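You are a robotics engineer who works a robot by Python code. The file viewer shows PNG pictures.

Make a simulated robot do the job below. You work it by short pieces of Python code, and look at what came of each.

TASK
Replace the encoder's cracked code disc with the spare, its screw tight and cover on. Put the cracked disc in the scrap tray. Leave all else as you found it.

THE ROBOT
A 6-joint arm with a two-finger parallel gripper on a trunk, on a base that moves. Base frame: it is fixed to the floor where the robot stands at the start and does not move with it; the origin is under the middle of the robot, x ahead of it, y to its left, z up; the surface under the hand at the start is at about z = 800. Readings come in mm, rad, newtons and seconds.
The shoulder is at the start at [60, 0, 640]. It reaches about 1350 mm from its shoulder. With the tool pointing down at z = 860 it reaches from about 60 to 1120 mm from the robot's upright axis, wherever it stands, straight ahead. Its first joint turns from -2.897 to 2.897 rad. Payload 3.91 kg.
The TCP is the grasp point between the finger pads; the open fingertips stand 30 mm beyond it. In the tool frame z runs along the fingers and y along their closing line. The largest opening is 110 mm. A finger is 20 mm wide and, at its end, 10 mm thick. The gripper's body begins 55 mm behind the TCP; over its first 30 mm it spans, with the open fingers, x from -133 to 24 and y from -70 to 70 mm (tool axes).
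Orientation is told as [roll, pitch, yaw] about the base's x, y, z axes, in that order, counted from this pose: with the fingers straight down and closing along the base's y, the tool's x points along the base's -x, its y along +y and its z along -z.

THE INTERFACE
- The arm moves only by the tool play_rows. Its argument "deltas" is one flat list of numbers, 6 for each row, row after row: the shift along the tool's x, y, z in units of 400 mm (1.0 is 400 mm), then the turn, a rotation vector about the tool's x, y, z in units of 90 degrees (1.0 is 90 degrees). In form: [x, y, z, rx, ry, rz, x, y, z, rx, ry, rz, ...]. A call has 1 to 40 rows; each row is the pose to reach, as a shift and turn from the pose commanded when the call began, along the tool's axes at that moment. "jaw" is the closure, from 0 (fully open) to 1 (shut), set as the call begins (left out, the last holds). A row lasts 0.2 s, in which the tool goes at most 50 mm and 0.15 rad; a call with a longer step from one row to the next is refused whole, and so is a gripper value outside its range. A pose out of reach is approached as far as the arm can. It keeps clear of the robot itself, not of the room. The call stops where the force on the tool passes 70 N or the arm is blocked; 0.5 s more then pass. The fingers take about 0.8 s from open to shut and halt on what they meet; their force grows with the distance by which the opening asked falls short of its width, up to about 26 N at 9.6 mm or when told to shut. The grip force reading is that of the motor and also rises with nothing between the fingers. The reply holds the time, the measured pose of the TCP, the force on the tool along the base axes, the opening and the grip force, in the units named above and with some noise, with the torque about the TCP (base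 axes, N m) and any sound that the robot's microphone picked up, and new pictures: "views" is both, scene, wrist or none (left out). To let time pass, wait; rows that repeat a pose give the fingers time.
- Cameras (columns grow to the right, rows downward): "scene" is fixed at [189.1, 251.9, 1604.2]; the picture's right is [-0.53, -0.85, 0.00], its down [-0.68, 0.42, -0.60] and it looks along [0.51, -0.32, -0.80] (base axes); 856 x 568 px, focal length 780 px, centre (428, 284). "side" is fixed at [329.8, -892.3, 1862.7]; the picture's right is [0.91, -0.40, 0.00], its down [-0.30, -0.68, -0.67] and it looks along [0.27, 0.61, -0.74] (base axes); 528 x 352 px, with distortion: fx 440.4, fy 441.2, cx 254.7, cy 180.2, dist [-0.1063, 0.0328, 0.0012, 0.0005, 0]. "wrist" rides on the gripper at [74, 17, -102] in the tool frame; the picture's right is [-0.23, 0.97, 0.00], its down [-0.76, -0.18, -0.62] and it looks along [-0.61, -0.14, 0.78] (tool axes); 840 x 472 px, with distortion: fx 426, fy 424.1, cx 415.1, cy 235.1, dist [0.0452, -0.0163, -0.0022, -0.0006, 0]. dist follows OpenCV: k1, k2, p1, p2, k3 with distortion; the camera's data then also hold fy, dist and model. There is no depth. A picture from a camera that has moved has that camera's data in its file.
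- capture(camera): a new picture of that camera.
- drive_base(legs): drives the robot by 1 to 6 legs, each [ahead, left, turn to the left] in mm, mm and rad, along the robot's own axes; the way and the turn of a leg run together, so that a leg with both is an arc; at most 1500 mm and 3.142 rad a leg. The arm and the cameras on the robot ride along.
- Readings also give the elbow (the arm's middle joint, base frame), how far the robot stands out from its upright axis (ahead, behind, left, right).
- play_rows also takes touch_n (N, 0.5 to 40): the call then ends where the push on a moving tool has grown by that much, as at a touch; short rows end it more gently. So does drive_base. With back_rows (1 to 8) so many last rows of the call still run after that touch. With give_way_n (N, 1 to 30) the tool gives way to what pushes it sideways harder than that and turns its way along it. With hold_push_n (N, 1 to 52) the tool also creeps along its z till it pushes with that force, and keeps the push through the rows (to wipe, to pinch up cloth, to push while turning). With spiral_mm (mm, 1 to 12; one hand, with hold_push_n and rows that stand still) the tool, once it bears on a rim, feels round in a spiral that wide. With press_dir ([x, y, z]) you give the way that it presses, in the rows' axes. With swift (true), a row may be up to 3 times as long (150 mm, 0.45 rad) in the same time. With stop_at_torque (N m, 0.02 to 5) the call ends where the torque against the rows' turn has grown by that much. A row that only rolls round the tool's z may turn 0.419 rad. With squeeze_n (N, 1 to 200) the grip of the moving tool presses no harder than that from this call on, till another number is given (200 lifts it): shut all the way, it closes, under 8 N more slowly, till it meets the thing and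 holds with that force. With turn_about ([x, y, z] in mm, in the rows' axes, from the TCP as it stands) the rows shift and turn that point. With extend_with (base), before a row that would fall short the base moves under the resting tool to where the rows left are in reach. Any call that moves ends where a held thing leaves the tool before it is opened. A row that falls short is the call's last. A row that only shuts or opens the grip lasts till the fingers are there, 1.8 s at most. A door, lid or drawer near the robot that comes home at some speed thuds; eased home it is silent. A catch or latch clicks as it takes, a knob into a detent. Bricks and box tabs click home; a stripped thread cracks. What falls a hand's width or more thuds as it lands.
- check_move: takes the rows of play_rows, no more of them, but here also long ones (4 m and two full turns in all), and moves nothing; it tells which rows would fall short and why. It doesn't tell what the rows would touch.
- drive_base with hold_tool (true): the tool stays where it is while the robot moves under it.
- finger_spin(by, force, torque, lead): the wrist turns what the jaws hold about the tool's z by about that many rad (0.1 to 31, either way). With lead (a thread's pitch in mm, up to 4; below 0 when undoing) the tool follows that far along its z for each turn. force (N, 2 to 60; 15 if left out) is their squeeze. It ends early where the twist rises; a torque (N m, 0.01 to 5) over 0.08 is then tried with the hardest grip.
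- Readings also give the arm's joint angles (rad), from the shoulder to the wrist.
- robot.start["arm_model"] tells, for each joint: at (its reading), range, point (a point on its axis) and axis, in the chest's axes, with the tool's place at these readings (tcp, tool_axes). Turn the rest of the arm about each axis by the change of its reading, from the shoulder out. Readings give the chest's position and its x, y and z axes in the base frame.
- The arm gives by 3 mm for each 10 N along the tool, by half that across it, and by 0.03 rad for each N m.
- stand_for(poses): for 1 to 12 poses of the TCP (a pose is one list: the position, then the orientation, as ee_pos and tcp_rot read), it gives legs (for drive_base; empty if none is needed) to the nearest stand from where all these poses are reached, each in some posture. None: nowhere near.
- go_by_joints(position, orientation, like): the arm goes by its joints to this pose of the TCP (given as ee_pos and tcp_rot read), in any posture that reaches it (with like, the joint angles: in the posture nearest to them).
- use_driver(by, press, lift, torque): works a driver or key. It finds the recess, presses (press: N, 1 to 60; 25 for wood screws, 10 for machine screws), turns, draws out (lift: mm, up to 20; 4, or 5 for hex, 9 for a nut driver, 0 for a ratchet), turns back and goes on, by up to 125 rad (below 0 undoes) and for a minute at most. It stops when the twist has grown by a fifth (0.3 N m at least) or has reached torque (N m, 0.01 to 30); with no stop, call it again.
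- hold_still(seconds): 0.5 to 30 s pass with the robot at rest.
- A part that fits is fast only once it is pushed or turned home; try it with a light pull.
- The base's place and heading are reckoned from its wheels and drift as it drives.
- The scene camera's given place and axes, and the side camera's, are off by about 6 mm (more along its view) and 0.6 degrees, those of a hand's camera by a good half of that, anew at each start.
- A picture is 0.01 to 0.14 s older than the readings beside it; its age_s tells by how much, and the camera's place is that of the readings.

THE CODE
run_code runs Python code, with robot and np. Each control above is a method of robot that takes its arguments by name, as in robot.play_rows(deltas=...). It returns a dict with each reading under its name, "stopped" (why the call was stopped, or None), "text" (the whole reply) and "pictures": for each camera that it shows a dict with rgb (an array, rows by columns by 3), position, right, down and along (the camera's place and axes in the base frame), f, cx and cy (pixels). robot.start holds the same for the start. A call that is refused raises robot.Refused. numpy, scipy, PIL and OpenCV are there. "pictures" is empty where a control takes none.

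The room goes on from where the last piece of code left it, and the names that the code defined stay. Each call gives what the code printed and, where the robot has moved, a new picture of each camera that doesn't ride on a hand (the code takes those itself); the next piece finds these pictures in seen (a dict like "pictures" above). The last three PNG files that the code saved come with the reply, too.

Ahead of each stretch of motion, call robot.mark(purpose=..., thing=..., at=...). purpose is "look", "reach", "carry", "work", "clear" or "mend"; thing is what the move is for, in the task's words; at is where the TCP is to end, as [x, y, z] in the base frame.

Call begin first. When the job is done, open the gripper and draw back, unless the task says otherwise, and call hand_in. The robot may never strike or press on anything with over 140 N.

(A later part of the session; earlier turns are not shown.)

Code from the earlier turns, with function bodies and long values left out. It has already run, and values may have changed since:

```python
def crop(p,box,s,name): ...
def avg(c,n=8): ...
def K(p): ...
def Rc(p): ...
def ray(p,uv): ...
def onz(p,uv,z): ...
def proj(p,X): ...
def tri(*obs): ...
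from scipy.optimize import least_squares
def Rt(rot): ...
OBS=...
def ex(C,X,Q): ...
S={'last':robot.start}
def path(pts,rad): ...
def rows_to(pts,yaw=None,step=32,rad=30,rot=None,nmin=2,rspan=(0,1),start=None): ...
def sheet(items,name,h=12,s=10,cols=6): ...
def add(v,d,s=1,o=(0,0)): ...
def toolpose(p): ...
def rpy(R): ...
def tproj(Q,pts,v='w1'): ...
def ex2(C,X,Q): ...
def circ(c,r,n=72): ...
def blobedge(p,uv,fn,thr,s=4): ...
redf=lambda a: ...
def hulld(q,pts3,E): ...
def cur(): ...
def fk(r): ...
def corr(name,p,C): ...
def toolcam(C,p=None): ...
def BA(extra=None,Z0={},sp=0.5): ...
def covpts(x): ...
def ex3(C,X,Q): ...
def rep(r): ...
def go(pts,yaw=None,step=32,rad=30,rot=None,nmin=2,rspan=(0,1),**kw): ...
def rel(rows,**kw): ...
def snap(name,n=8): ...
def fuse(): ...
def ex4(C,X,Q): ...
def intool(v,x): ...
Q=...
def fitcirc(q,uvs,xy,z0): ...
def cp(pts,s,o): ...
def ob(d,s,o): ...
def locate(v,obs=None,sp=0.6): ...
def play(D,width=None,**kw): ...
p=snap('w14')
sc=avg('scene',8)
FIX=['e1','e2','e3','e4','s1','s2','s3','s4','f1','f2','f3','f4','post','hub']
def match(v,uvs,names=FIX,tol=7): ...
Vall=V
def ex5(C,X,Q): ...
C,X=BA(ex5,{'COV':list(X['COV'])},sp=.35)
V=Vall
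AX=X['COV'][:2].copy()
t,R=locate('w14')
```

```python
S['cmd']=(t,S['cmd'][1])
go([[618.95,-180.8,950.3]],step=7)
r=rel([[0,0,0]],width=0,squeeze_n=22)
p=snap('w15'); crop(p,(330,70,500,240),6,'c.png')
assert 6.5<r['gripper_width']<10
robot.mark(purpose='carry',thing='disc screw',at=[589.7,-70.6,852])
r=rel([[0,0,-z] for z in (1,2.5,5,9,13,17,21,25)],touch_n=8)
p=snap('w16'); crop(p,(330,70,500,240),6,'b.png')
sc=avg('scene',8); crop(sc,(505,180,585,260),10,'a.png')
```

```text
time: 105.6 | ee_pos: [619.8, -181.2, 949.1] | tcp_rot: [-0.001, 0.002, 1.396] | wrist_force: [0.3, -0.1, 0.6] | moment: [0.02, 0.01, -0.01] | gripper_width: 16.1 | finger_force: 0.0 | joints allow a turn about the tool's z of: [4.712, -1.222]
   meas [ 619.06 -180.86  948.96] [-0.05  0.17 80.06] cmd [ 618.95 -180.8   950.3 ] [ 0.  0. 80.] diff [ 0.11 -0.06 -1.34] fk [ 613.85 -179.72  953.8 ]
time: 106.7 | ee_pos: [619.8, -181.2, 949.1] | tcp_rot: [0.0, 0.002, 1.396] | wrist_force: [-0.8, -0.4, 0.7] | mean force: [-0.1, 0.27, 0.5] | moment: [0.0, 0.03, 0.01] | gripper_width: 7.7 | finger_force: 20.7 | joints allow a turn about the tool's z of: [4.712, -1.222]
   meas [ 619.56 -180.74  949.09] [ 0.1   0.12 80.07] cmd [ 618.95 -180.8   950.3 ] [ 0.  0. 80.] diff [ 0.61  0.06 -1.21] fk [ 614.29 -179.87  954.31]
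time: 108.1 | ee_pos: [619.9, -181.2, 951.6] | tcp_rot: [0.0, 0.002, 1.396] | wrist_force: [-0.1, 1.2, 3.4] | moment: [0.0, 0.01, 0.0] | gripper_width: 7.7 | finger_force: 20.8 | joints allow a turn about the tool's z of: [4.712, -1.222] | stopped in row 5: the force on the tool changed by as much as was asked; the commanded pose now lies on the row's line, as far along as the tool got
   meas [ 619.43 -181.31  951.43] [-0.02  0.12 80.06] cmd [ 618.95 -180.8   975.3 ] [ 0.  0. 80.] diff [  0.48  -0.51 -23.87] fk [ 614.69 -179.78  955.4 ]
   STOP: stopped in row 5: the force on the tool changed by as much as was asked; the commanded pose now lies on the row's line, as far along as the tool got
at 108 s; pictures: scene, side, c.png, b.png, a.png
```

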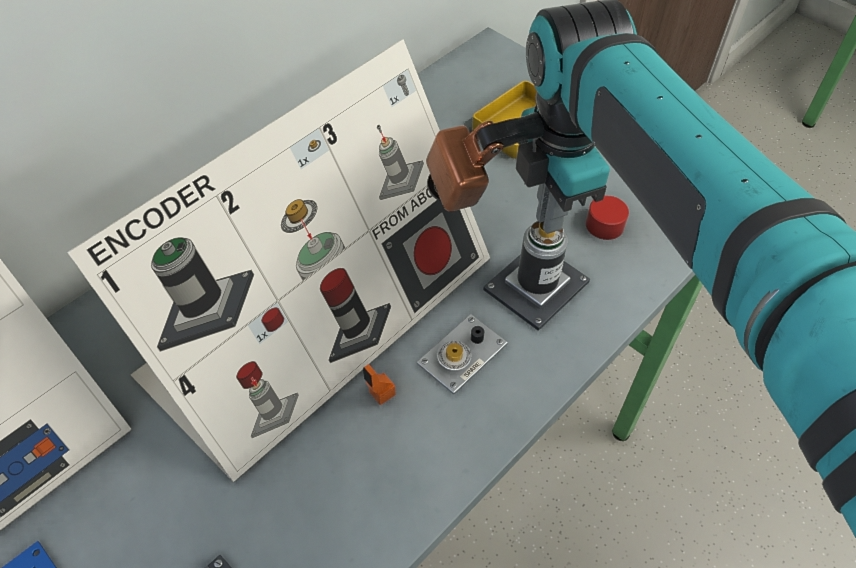

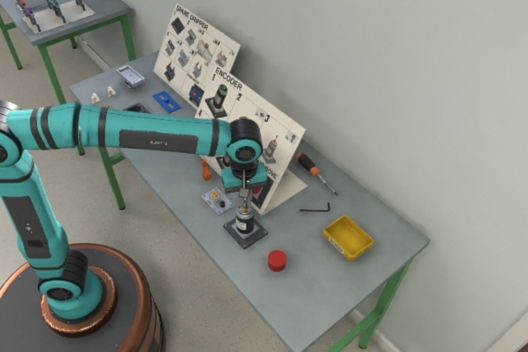

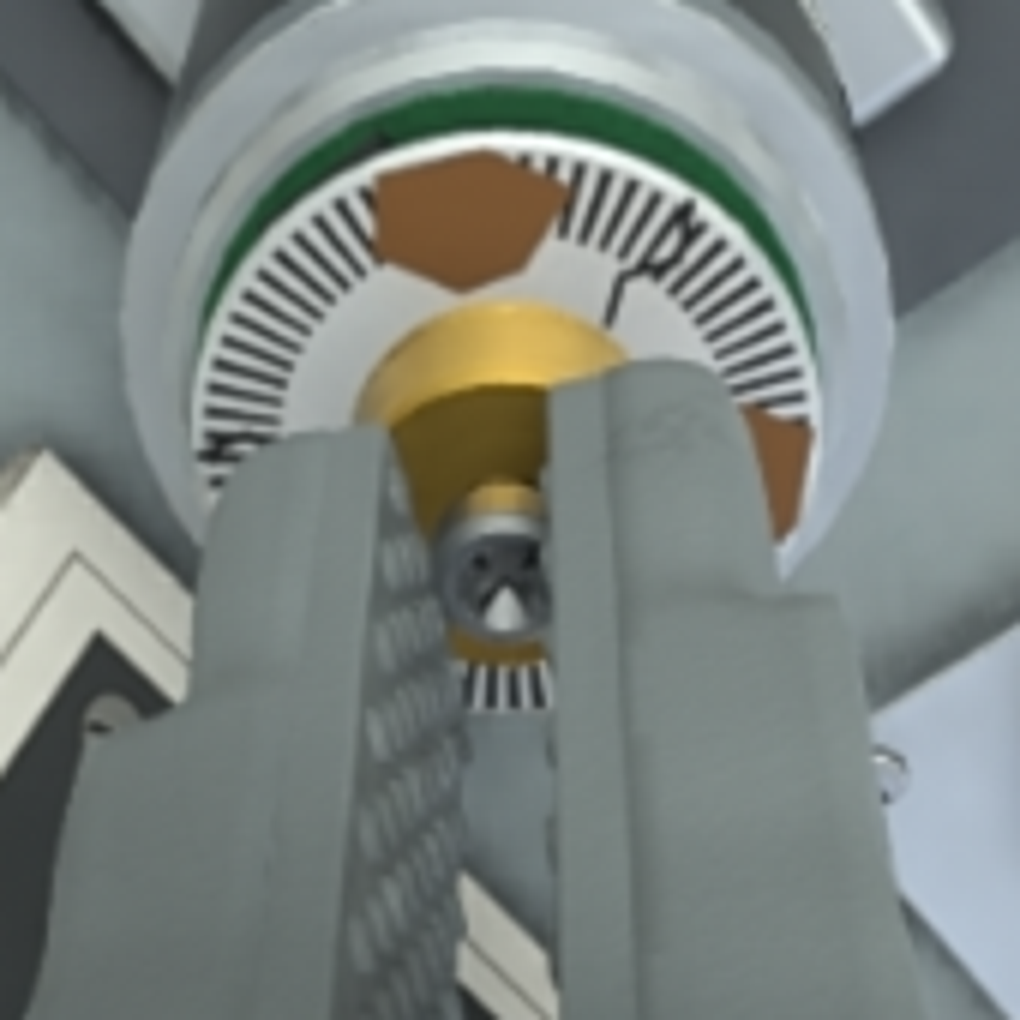

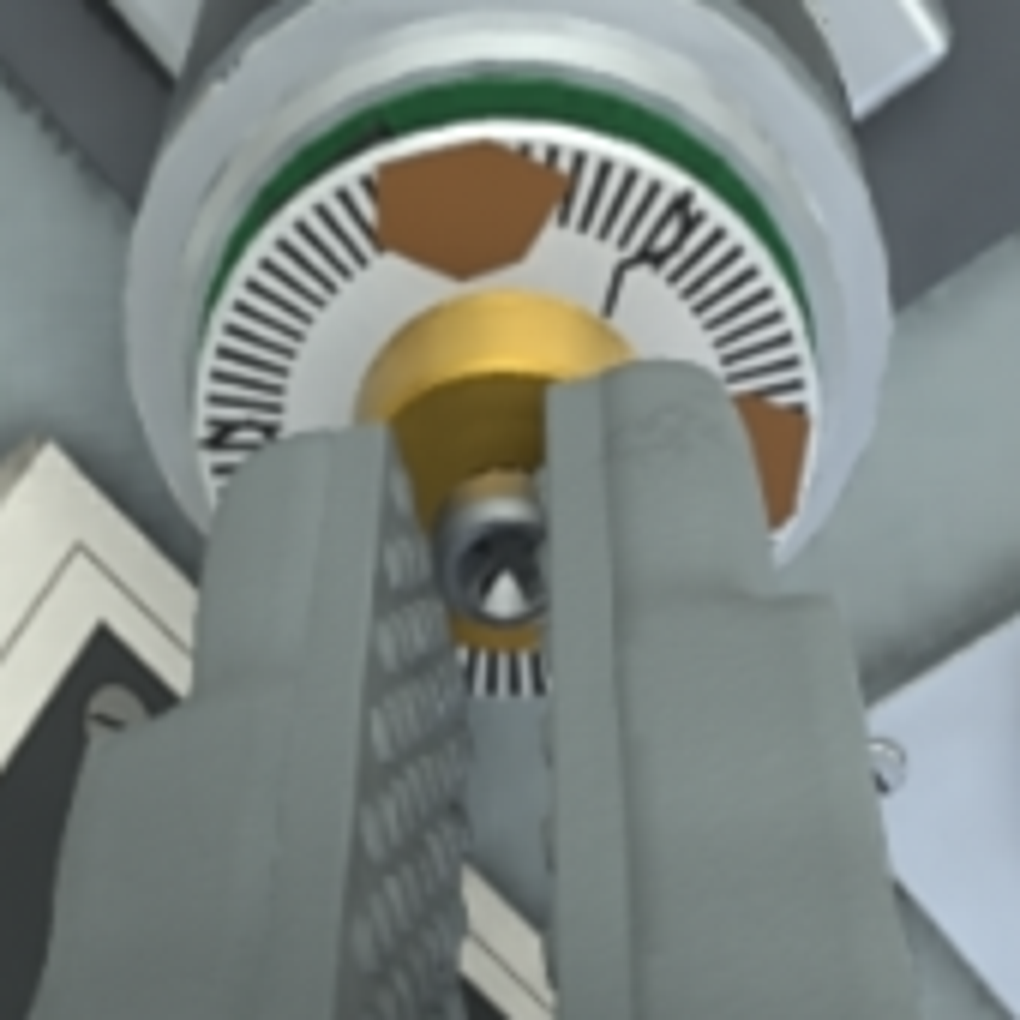

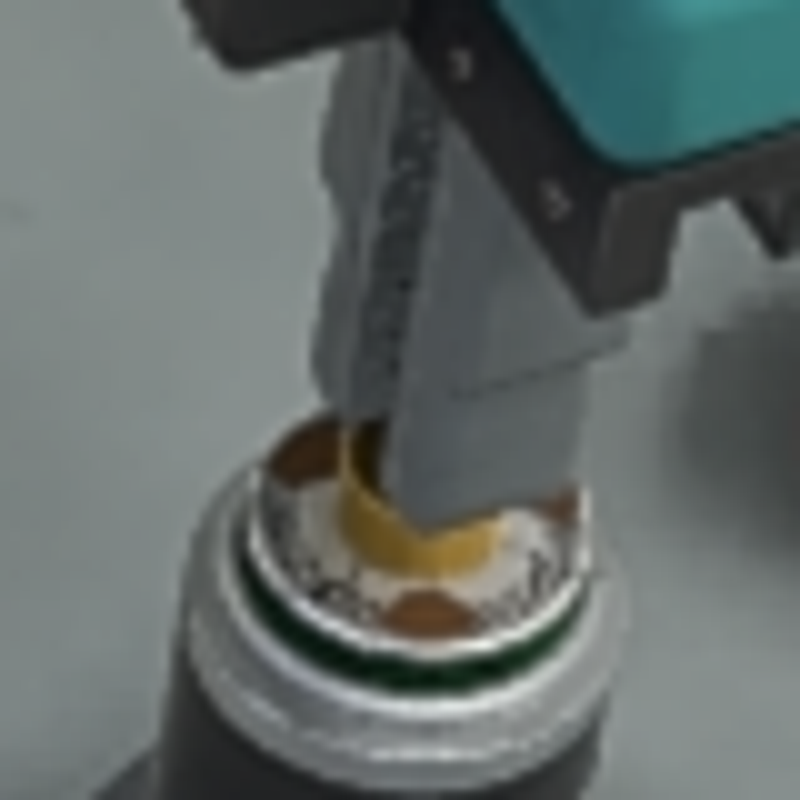

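```python
robot.mark(purpose='mend',thing='disc screw',at=[619,-180.8,955])
S['cmd'][0][2]=950.3   # the tool is pressed up about 1 mm from its aim
rel([[0,0,0]],width=15)
go([[618.95,-180.8,949.6]],yaw=20)
r=rep(robot.finger_spin(by=-2.1,force=22,torque=0.3,lead=-0.8)); print(r['joint angles'])
p=snap('w17'); crop(p,(330,70,500,240),6,'b.png')
```

```text
time: 108.7 | ee_pos: [619.3, -180.4, 950.2] | tcp_rot: [0.003, 0.003, 1.399] | wrist_force: [0.5, -0.1, -0.4] | mean force: [-0.17, -0.15, 1.24] | moment: [0.01, 0.02, -0.02] | gripper_width: 14.9 | finger_force: 0.1 | joints allow a turn about the tool's z of: [4.712, -1.222]
   meas [ 619.42 -180.4   950.06] [ 0.14  0.18 80.16] cmd [ 618.95 -180.8   950.3 ] [ 0.  0. 80.] diff [ 0.47  0.4  -0.24] fk [ 614.87 -179.23  955.4 ]
time: 111.3 | ee_pos: [619.8, -181.8, 949.5] | tcp_rot: [0.001, 0.002, 0.352] | wrist_force: [-0.3, 0.0, -0.1] | moment: [-0.04, -0.03, 0.0] | gripper_width: 14.9 | finger_force: 0.1 | joints allow a turn about the tool's z of: [3.665, -2.269]
   meas [ 619.38 -181.21  948.86] [ 0.07  0.15 20.17] cmd [ 618.95 -180.8   949.6 ] [ 0.  0. 20.] diff [ 0.43 -0.41 -0.74] fk [ 615.03 -179.57  953.14]
time: 118.0 | ee_pos: [619.1, -181.3, 953.7] | tcp_rot: [-0.001, -0.003, 2.268] | wrist_force: [0.1, 0.0, 0.3] | moment: [0.0, 0.01, 0.0] | gripper_width: 8.3 | finger_force: 20.5 | fingers rolled: -1.92 | strokes: 2 | stopped: it has come off its thread and is still held
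   meas [ 618.5  -181.11  953.9 ] [ -0.02  -0.13 129.99] cmd [ 618.95 -180.8   949.6 ] [ 0.  0. 20.] diff [-0.45 -0.31  4.3 ] fk [ 612.94 -179.97  958.78]
[0.314, -0.012, 0.0, 1.798, 0.0, 1.354, -2.583]
at 118 s; pictures: scene, side, b.png
```

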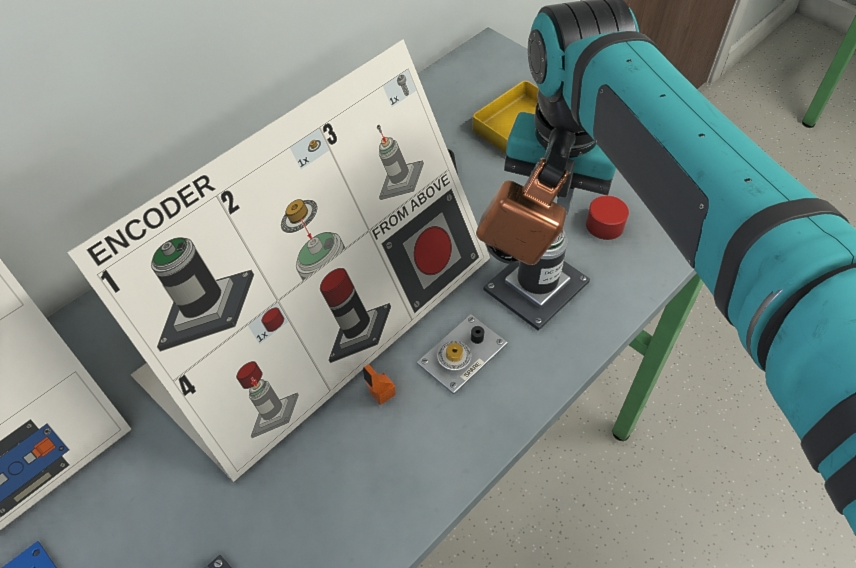

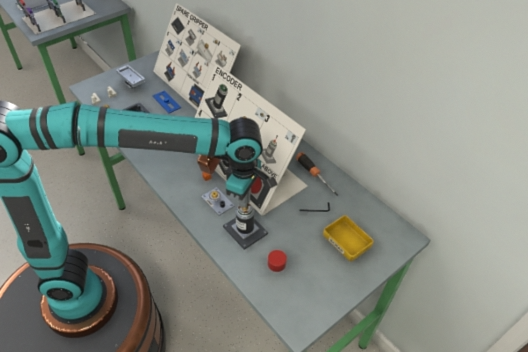

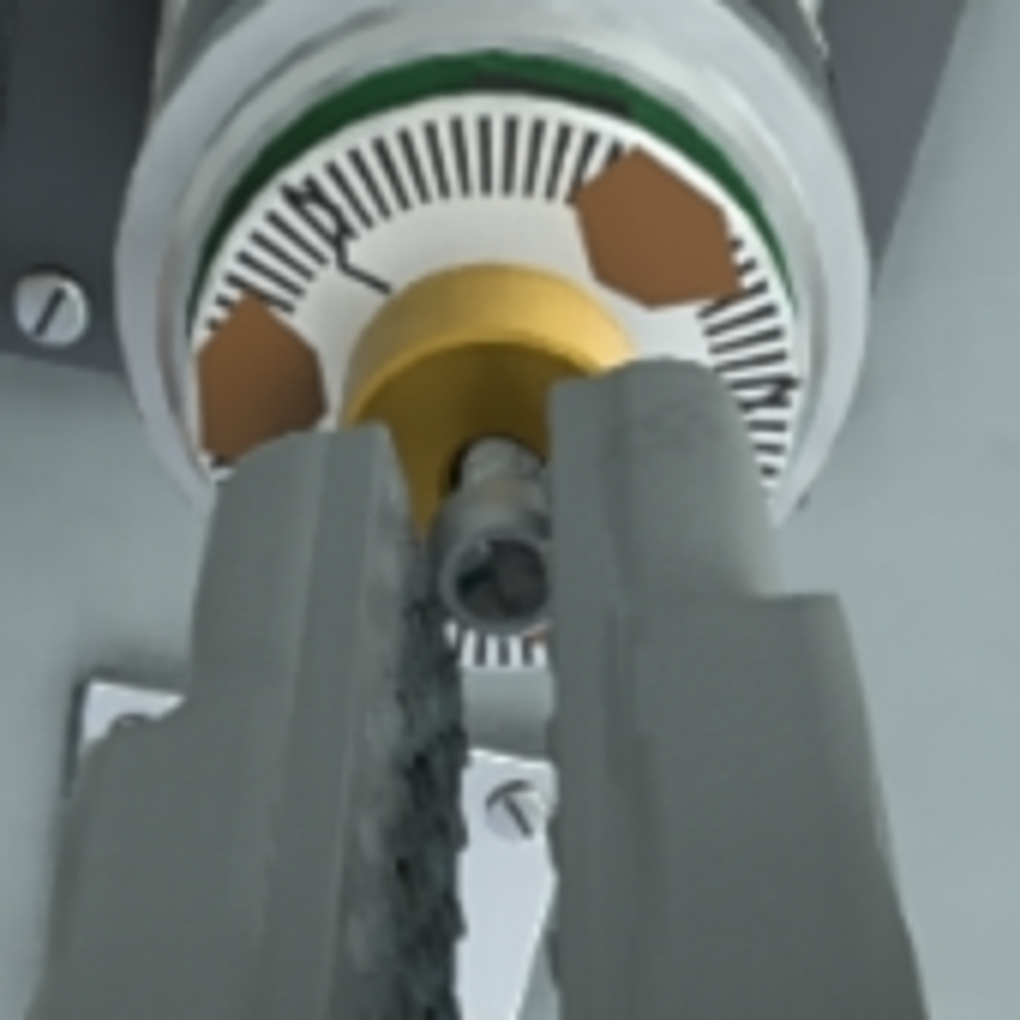

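```python
t,R=locate('w17',match('w17',cp([(50,310),(518,809)],6,(330,70))))
S['cmd']=(t,R)
robot.mark(purpose='carry',thing='disc screw',at=[589.7,-70.6,852])
r=rel([[0,0,-z] for z in (2,6,11,16,21,25)],touch_n=8)
p=snap('w18'); crop(p,(330,60,500,230),6,'b.png')
```

```text
w17 tcp [ 618.33 -181.13  954.09] [ -0.01  -0.14 129.98] tips [ 618.28 -181.06  921.69] res [ 0.1  -0.26 -0.07  0.35]
time: 119.7 | ee_pos: [618.6, -180.7, 980.0] | tcp_rot: [-0.001, -0.003, 2.268] | wrist_force: [0.8, 0.4, 0.5] | moment: [0.0, -0.02, -0.02] | gripper_width: 8.3 | finger_force: 20.4 | joints allow a turn about the tool's z of: [5.585, -0.349]
   meas [ 618.54 -181.09  979.85] [  0.01  -0.13 130.01] cmd [ 618.36 -181.18  979.09] [ -0.01  -0.14 129.98] diff [0.18 0.09 0.76] fk [ 613.59 -180.2   984.04]
at 120 s; pictures: scene, side, b.png
```

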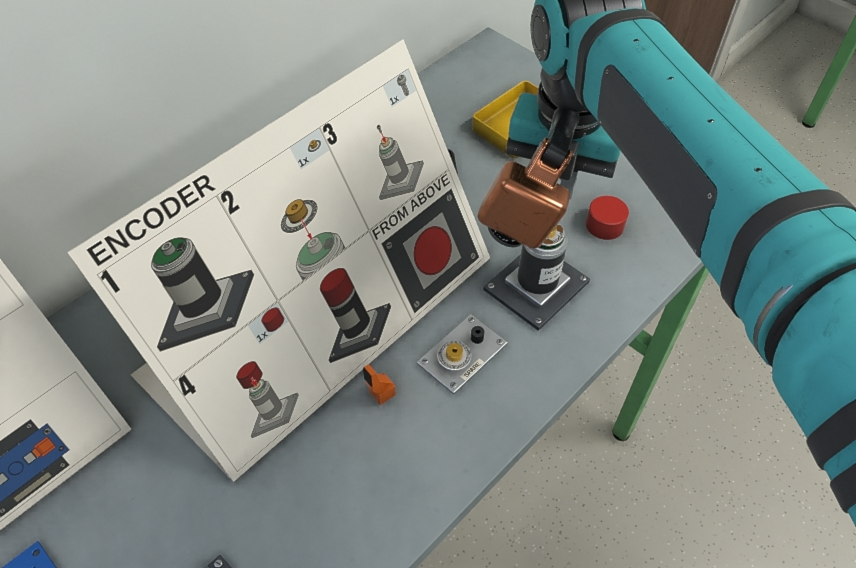

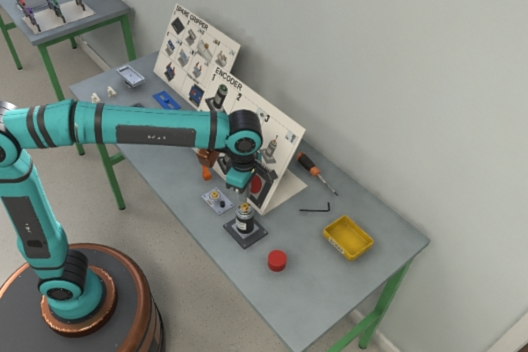

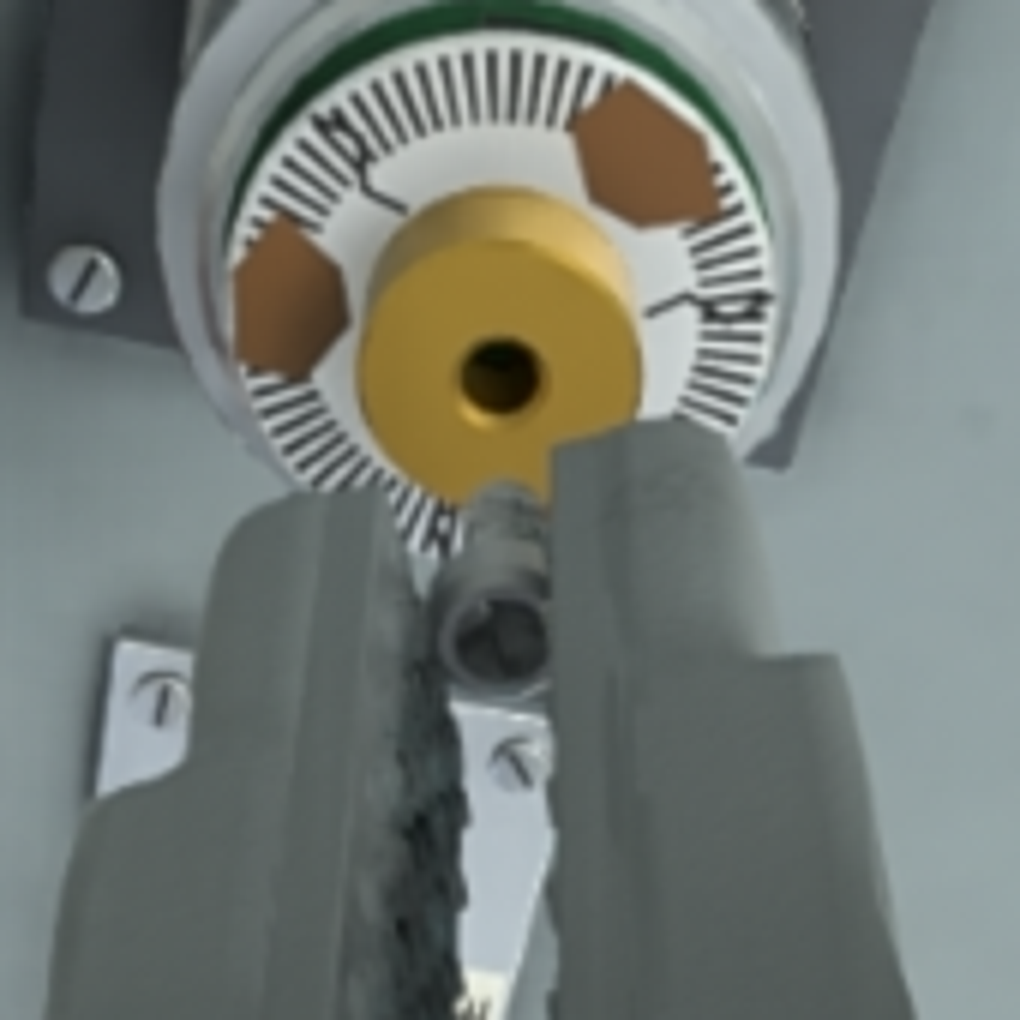

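```python
tc=toolcam(C)
def tz(uv,x):
    o,v=ray(tc,uv); return o+v*(x-o[0])/v[0]
tip=tz(cp([(510,481)],6,(330,60))[0],1.9); print('tip',tip,'head far edge',tz(cp([(500,688)],6,(330,60))[0],-4.4))
assert 38<tip[2]<52
go([[589.7,-70.6,983],[589.7,-70.6,818+tip[2]+6]],yaw=75,rad=50,rspan=(0,.8),step=28)
p=snap('w19'); crop(p,(330,60,500,230),6,'b.png'); crop(p,(0,0,840,472),1.6,'c.png')
sc=avg('scene',12); crop(sc,(455,300,505,350),18,'a.png')
```

```text
tip [ 1.9   0.79 44.84] head far edge [-4.4  -1.26 30.65]
time: 122.3 | ee_pos: [589.0, -70.7, 867.8] | tcp_rot: [-0.002, 0.002, 1.312] | wrist_force: [0.5, 0.0, 0.1] | moment: [0.01, 0.03, -0.01] | gripper_width: 8.3 | finger_force: 20.3 | joints allow a turn about the tool's z of: [4.363, -1.571]
   meas [589.3  -71.11 868.09] [-0.1   0.12 75.2 ] cmd [589.7  -70.6  868.84] [ 0.  0. 75.] diff [-0.4  -0.51 -0.75] fk [584.9  -70.65 872.01]
at 122 s; pictures: scene, side, b.png, c.png, a.png
```

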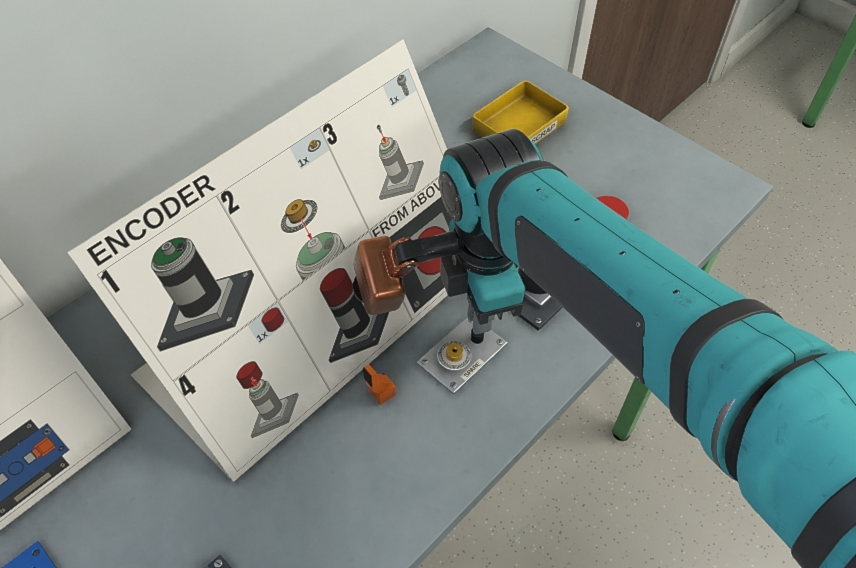

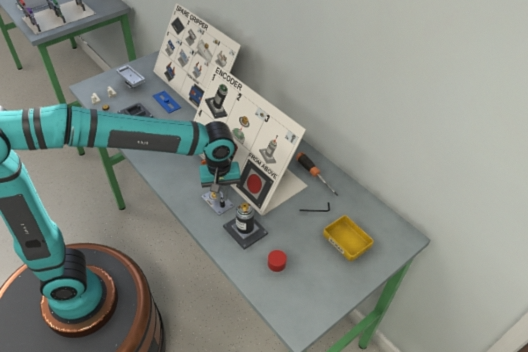

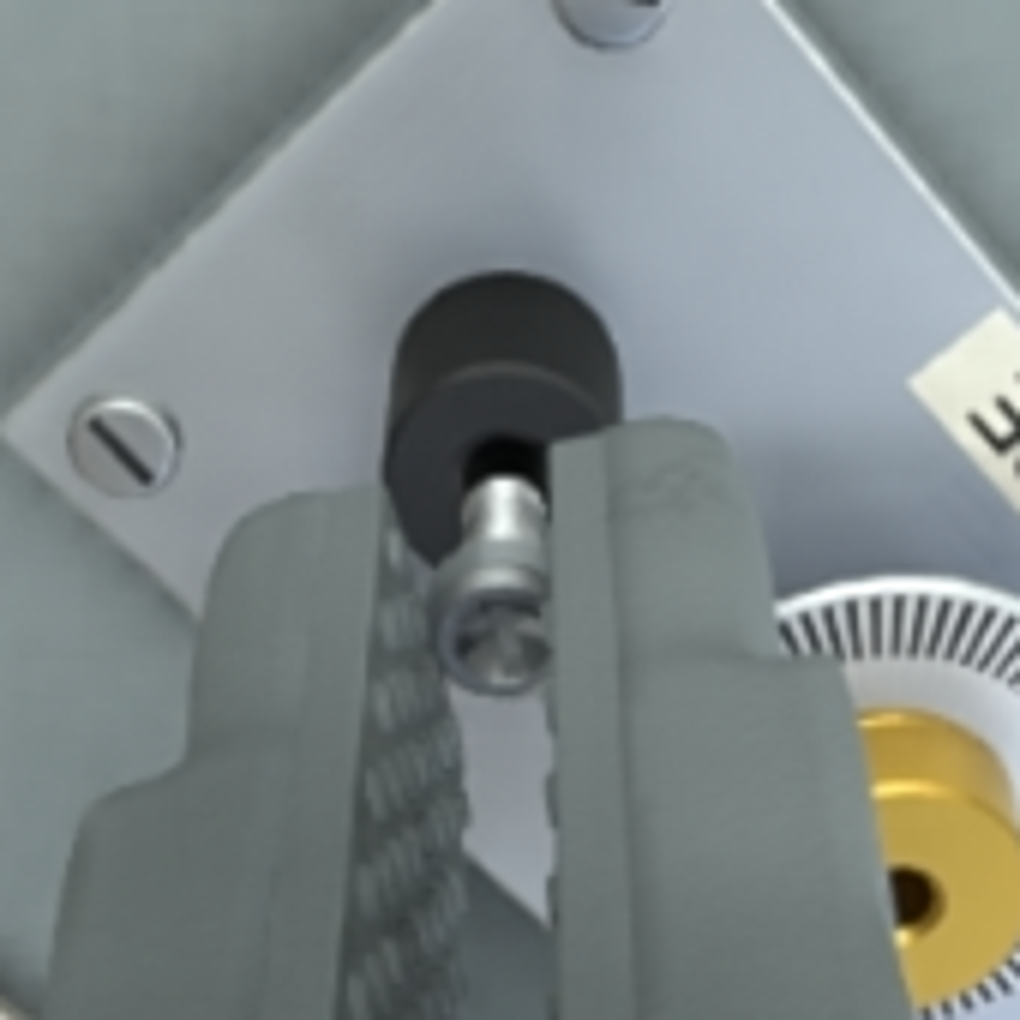

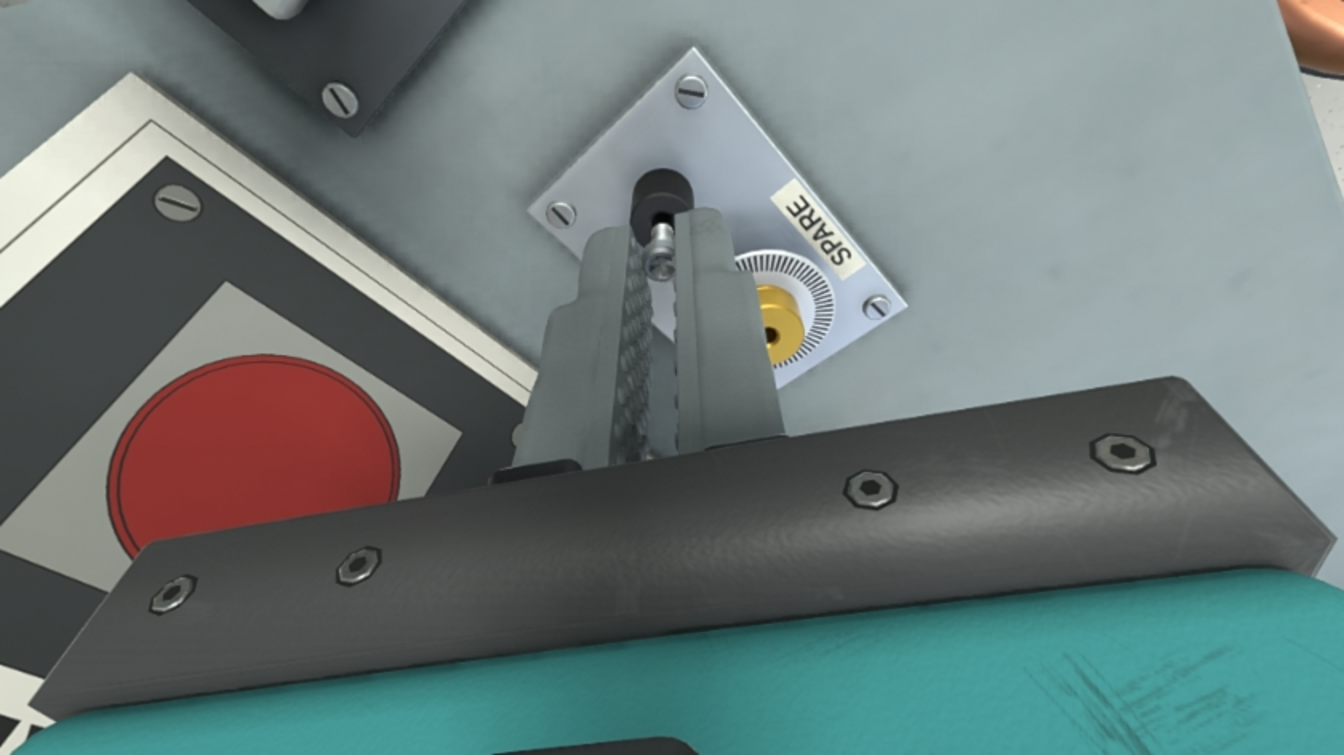

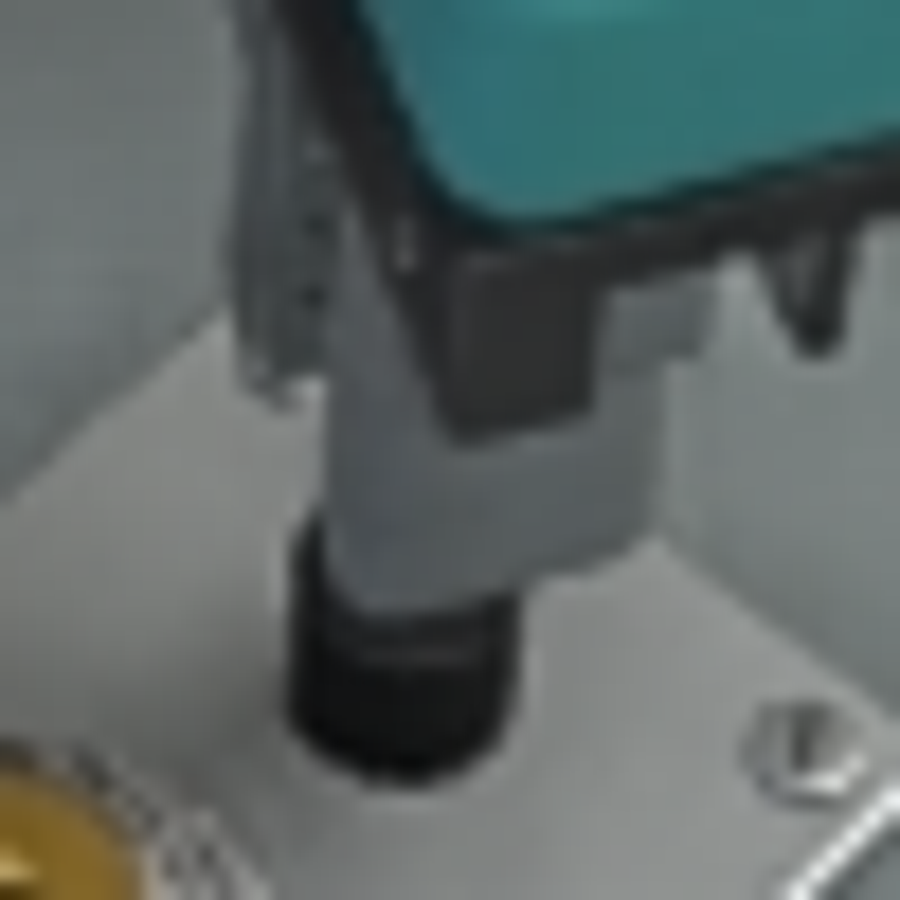

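```python
o19=match('w19',cp([(691,92),(561,214.5),(877,307),(340,101),(177.5,202.5)],1.6,(0,0))+cp([(906,904)],6,(330,60)))
t,R=locate('w19',o19); print(list(o19))
def fitxy(q,uvs,z,r=None):
    P3=np.array([onz(q,u,z)[:2] for u in uvs])
    s=least_squares(lambda x:np.linalg.norm(P3-x[:2],axis=1)-(r or x[2]),list(P3.mean(0))+[5.]); return s.x,s.fun
pt=fitxy(Q['w19'],cp([(384,468),(503,363),(435,563),(617,425),(420,393)],6,(330,60)),X['post'][2]); print(pt,X['post'])
print('post in tool',intool('w19',X['post']),intool('w19',list(pt[0][:2])+[X['post'][2]]))
print('screw tip edge',tz(cp([(505,476)],6,(330,60))[0],2.0),'shank sides',[onz(tc,u,42) for u in cp([(462,520),(547,520)],6,(330,60))])
print('hub',X['hub'],onz(Q['w19'],cp([(906,904)],6,(330,60))[0],X['hub'][2]))
```

```text
w19 tcp [589.68 -70.88 867.92] [-0.1   0.11 75.23] tips [589.72 -70.96 835.52] res [ 0.19 -0.32  0.26 -0.19  0.11  0.28 -0.26 -0.45  0.34  0.72 -0.73  0.05]
['s3', 's2', 's4', 'e1', 'f3', 'hub']
(array([589.76, -70.77,   7.89]), array([ 0.06, -0.12, -0.06,  0.07,  0.05])) [589.71 -70.63 817.91]
post in tool [-0.35  0.12 50.01] [-0.23  0.04 50.01]
screw tip edge [ 2.    0.49 45.48] shank sides [array([ 1.36, -2.4 , 42.  ]), array([ 0.16,  2.76, 42.  ])]
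hub [579.24 -30.71 822.88] [578.96 -30.59 822.88]
at 122 s; pictures: none, as the robot has not moved
```

```python
S['cmd']=(t,S['cmd'][1])
r=rel([[-0.3,0,z] for z in (1.5,3.5,5,6.5,8,10,12,14,15.5,16.5,17)],touch_n=3)
p=snap('w20'); crop(p,(330,60,500,230),6,'b.png')
```

```text
time: 124.8 | ee_pos: [589.6, -69.6, 851.9] | tcp_rot: [-0.002, 0.002, 1.314] | wrist_force: [0.6, -0.9, 0.0] | moment: [-0.02, 0.0, 0.03] | gripper_width: 8.3 | finger_force: 20.3 | joints allow a turn about the tool's z of: [4.363, -1.571]
   meas [588.98 -69.73 852.  ] [-0.12  0.11 75.31] cmd [589.75 -70.59 850.92] [ 0.  0. 75.] diff [-0.78  0.86  1.08] fk [585.44 -69.64 855.73]
at 125 s; pictures: scene, side, b.png
```

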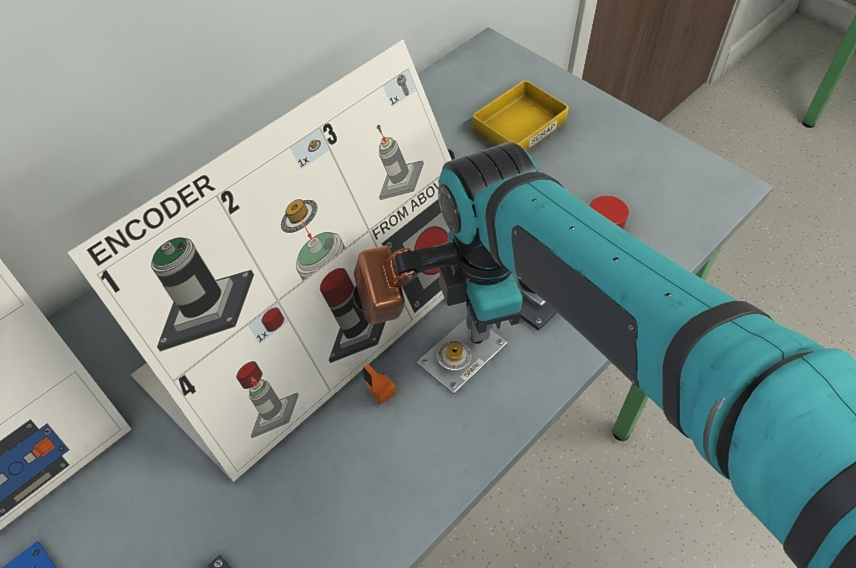

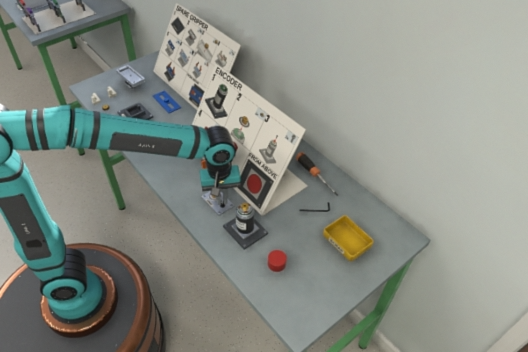

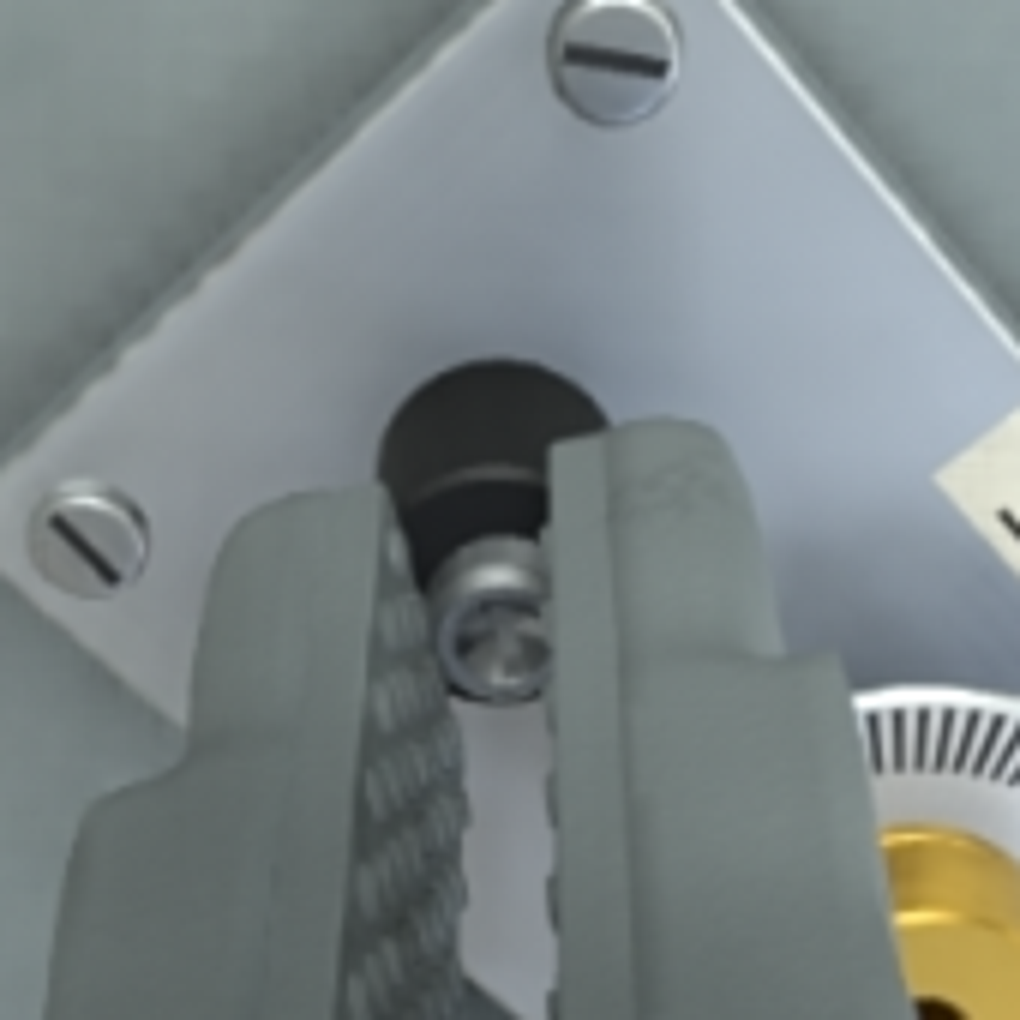

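```python
t,R=locate('w20',match('w20',cp([(614,60),(86,548)],6,(330,60))))
SCRPARK=t.copy()
robot.mark(purpose='clear',thing='disc screw',at=[589.7,-70.6,862])
rel([[0,0,0],[0,0,-2],[0,0,-11]],width=17)
p=snap('w21'); crop(p,(330,60,500,230),6,'a.png')
robot.mark(purpose='reach',thing='cracked code disc',at=[619,-180.8,939.3])
go([[589.7,-70.6,985],[619,-180.8,985],[619,-180.8,939.5]],yaw=75,width=33,rad=36,step=28)
p=snap('w22'); crop(p,(300,60,530,230),5,'b.png')
```

```text
w20 tcp [589.46 -70.23 851.4 ] [-0.13  0.14 75.3 ] tips [589.52 -70.32 819.  ] res [-0.24  0.18  0.17 -0.3 ]
time: 126.1 | ee_pos: [589.4, -70.7, 861.7] | tcp_rot: [-0.002, 0.002, 1.314] | wrist_force: [0.1, -0.6, -0.6] | moment: [0.02, -0.02, 0.0] | gripper_width: 17.1 | finger_force: 0.1 | joints allow a turn about the tool's z of: [4.363, -1.571]
   meas [589.55 -70.44 861.75] [-0.07  0.06 75.29] cmd [589.75 -70.59 861.92] [ 0.  0. 75.] diff [-0.21  0.15 -0.17] fk [585.32 -70.7  866.22]
time: 128.8 | ee_pos: [620.0, -180.6, 940.5] | tcp_rot: [0.004, 0.002, 1.314] | wrist_force: [0.5, 0.1, -0.1] | moment: [0.0, 0.02, 0.01] | gripper_width: 33.4 | finger_force: 0.1 | joints allow a turn about the tool's z of: [4.538, -1.396]
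   meas [ 619.95 -180.24  940.11] [ 0.15  0.04 75.34] cmd [ 619.  -180.8  939.5] [ 0.  0. 75.] diff [0.95 0.56 0.61] fk [ 614.85 -179.22  945.53]
at 129 s; pictures: scene, side, a.png, b.png
```

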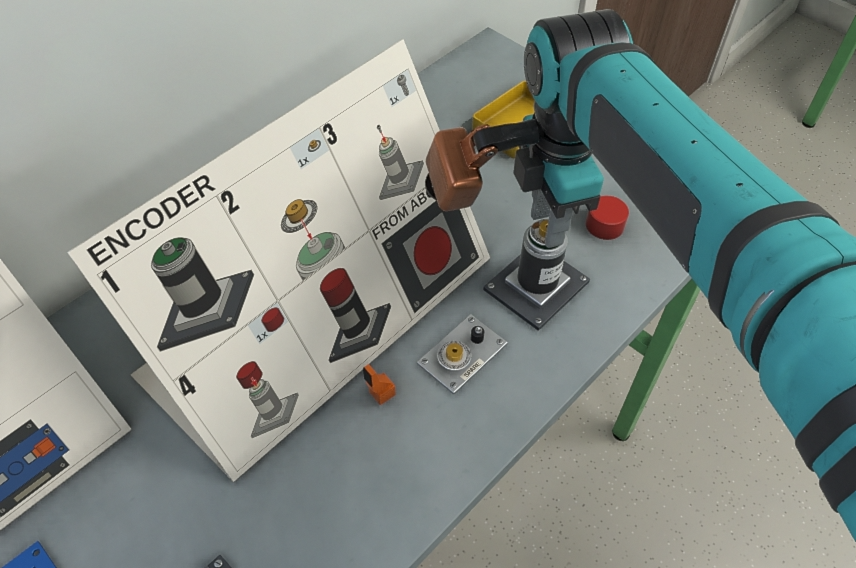

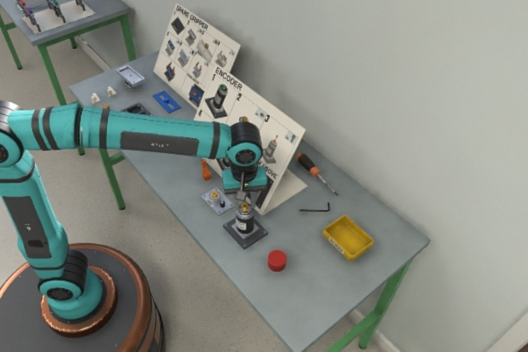

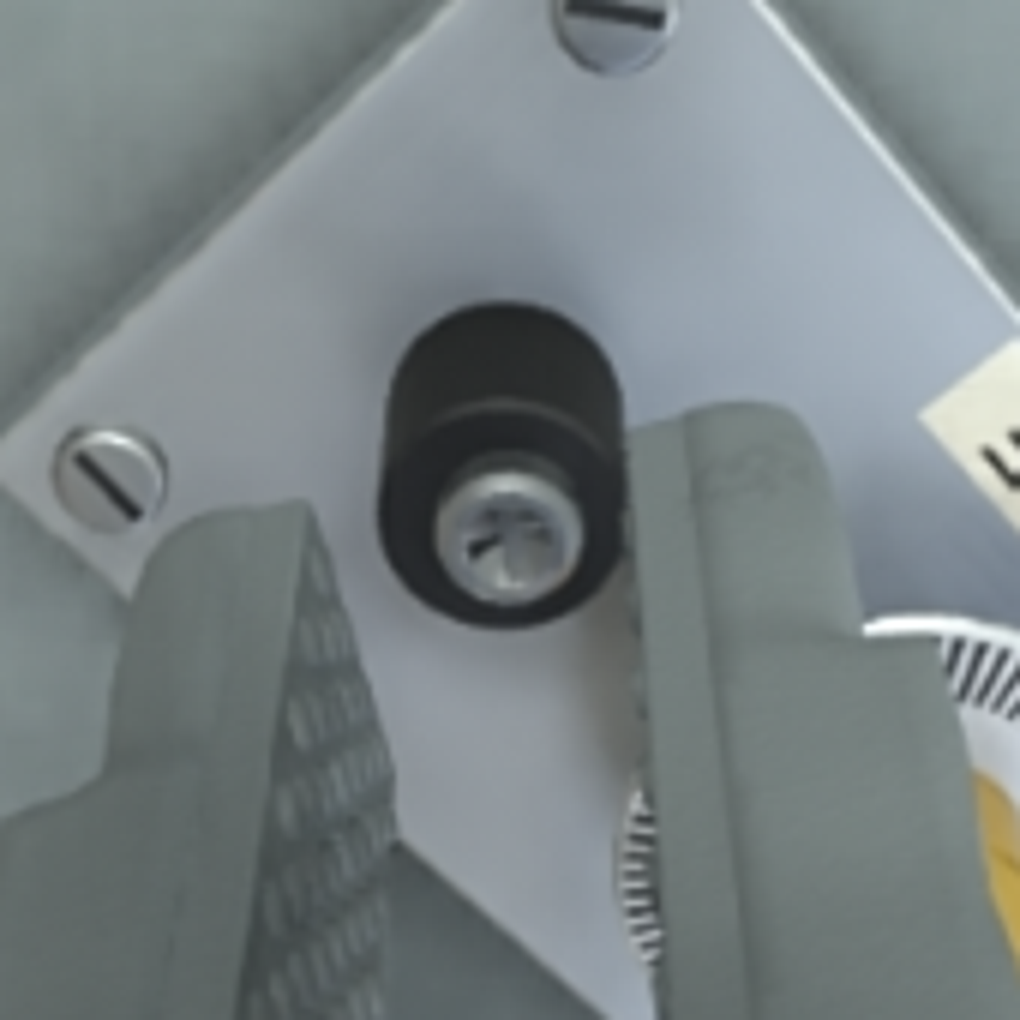

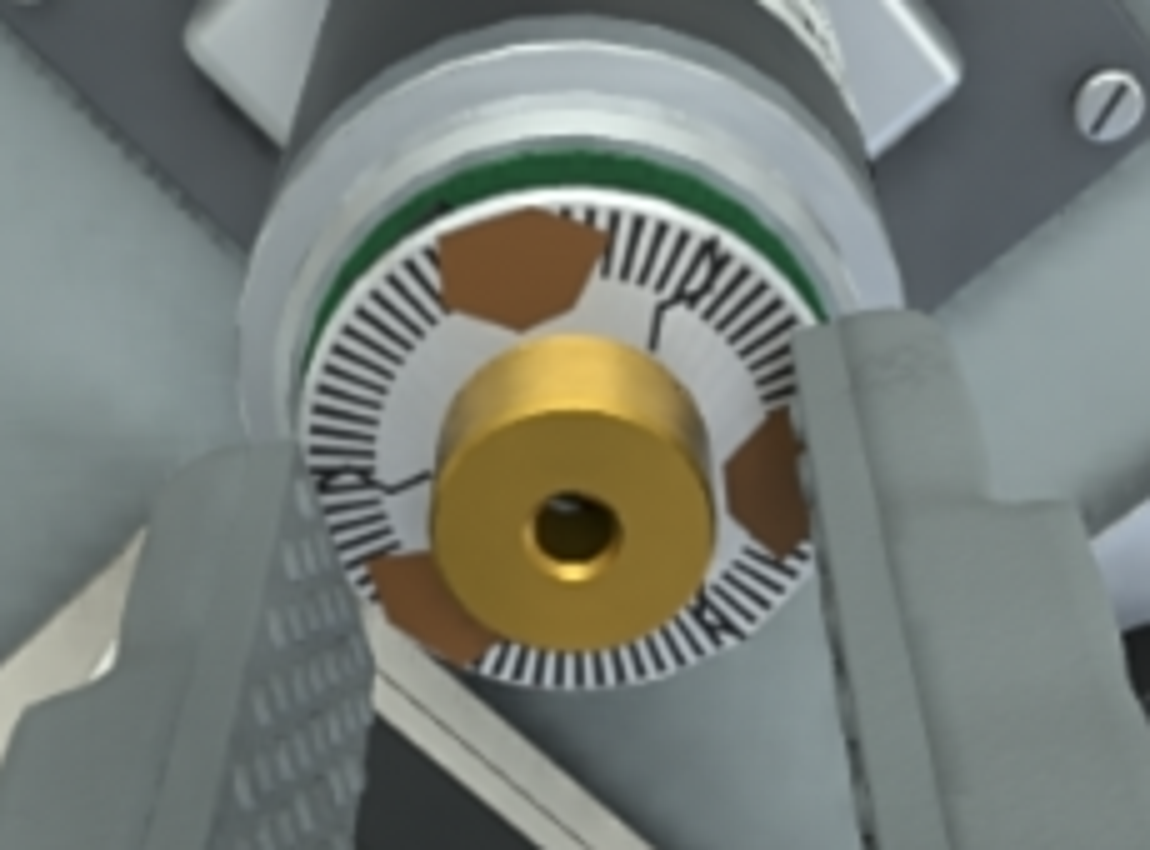

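```python
def circ_tool(uvs,r=None,z=None):
    def f(x):
        return [np.linalg.norm(onz(tc,u,z or x[2])[:2]-x[:2])-(r or x[2]) for u in uvs]
    s=least_squares(f,[0,0,25. if z is None else 9.]); return s.x,s.fun
hubuv=cp([(432,527),(716,527),(574,408),(574,653)],5,(300,60))
print(circ_tool(hubuv,z=940.2-914.5))
X['H']=np.array([AX[0],AX[1],914.5])
t,R=locate('w22',match('w22',cp([(1109,106),(574,534)],5,(300,60)),FIX+['H']))
h=intool('w22',X['H']); print('hub in tool',h); assert np.abs(h[:2]).max()<2
S['cmd']=(t,S['cmd'][1])
r=rel([[h[0],h[1],0.5]]*3,width=0,squeeze_n=200)
p=snap('w23'); crop(p,(300,60,530,230),5,'a.png')
assert 16<r['gripper_width']<22
robot.mark(purpose='work',thing='cracked code disc',at=[619,-180.8,962])
r=rel([[0,0,-z] for z in (1.5,4,7,10,13,17,22)],touch_n=25)
p=snap('w24'); crop(p,(300,60,530,230),5,'b.png')
sc=avg('scene',8); crop(sc,(505,190,585,270),10,'c.png')
```

```text
(array([1.23, 0.62, 9.65]), array([ 0.1 ,  0.1 , -0.11, -0.1 ]))
w22 tcp [ 619.9  -179.92  940.44] [ 0.15  0.06 75.36] tips [ 619.81 -179.93  908.04] res [-0.09 -0.31  0.08  0.26]
hub in tool [ 1.11  0.62 25.95]
time: 129.5 | ee_pos: [619.8, -181.0, 940.2] | tcp_rot: [0.001, -0.001, 1.315] | wrist_force: [1.6, 3.8, 0.2] | mean force: [1.63, 3.09, 0.23] | moment: [0.1, -0.07, 0.01] | gripper_width: 18.8 | finger_force: 26.4 | joints allow a turn about the tool's z of: [4.538, -1.396]
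   meas [ 619.39 -180.25  939.56] [ 0.12 -0.13 75.32] cmd [ 619.01 -180.83  939.94] [ 0.  0. 75.] diff [ 0.38  0.58 -0.39] fk [ 614.06 -179.77  944.45]
time: 131.6 | ee_pos: [619.4, -181.4, 960.5] | tcp_rot: [0.004, 0.001, 1.316] | wrist_force: [0.7, -0.8, -0.2] | moment: [0.04, -0.01, -0.01] | gripper_width: 18.8 | finger_force: 25.7 | joints allow a turn about the tool's z of: [4.538, -1.396]
   meas [ 618.64 -182.07  961.14] [ 0.18  0.06 75.38] cmd [ 619.01 -180.83  961.94] [ 0.  0. 75.] diff [-0.38 -1.24 -0.8 ] fk [ 613.79 -180.32  965.86]
at 132 s; pictures: scene, side, a.png, b.png, c.png
```

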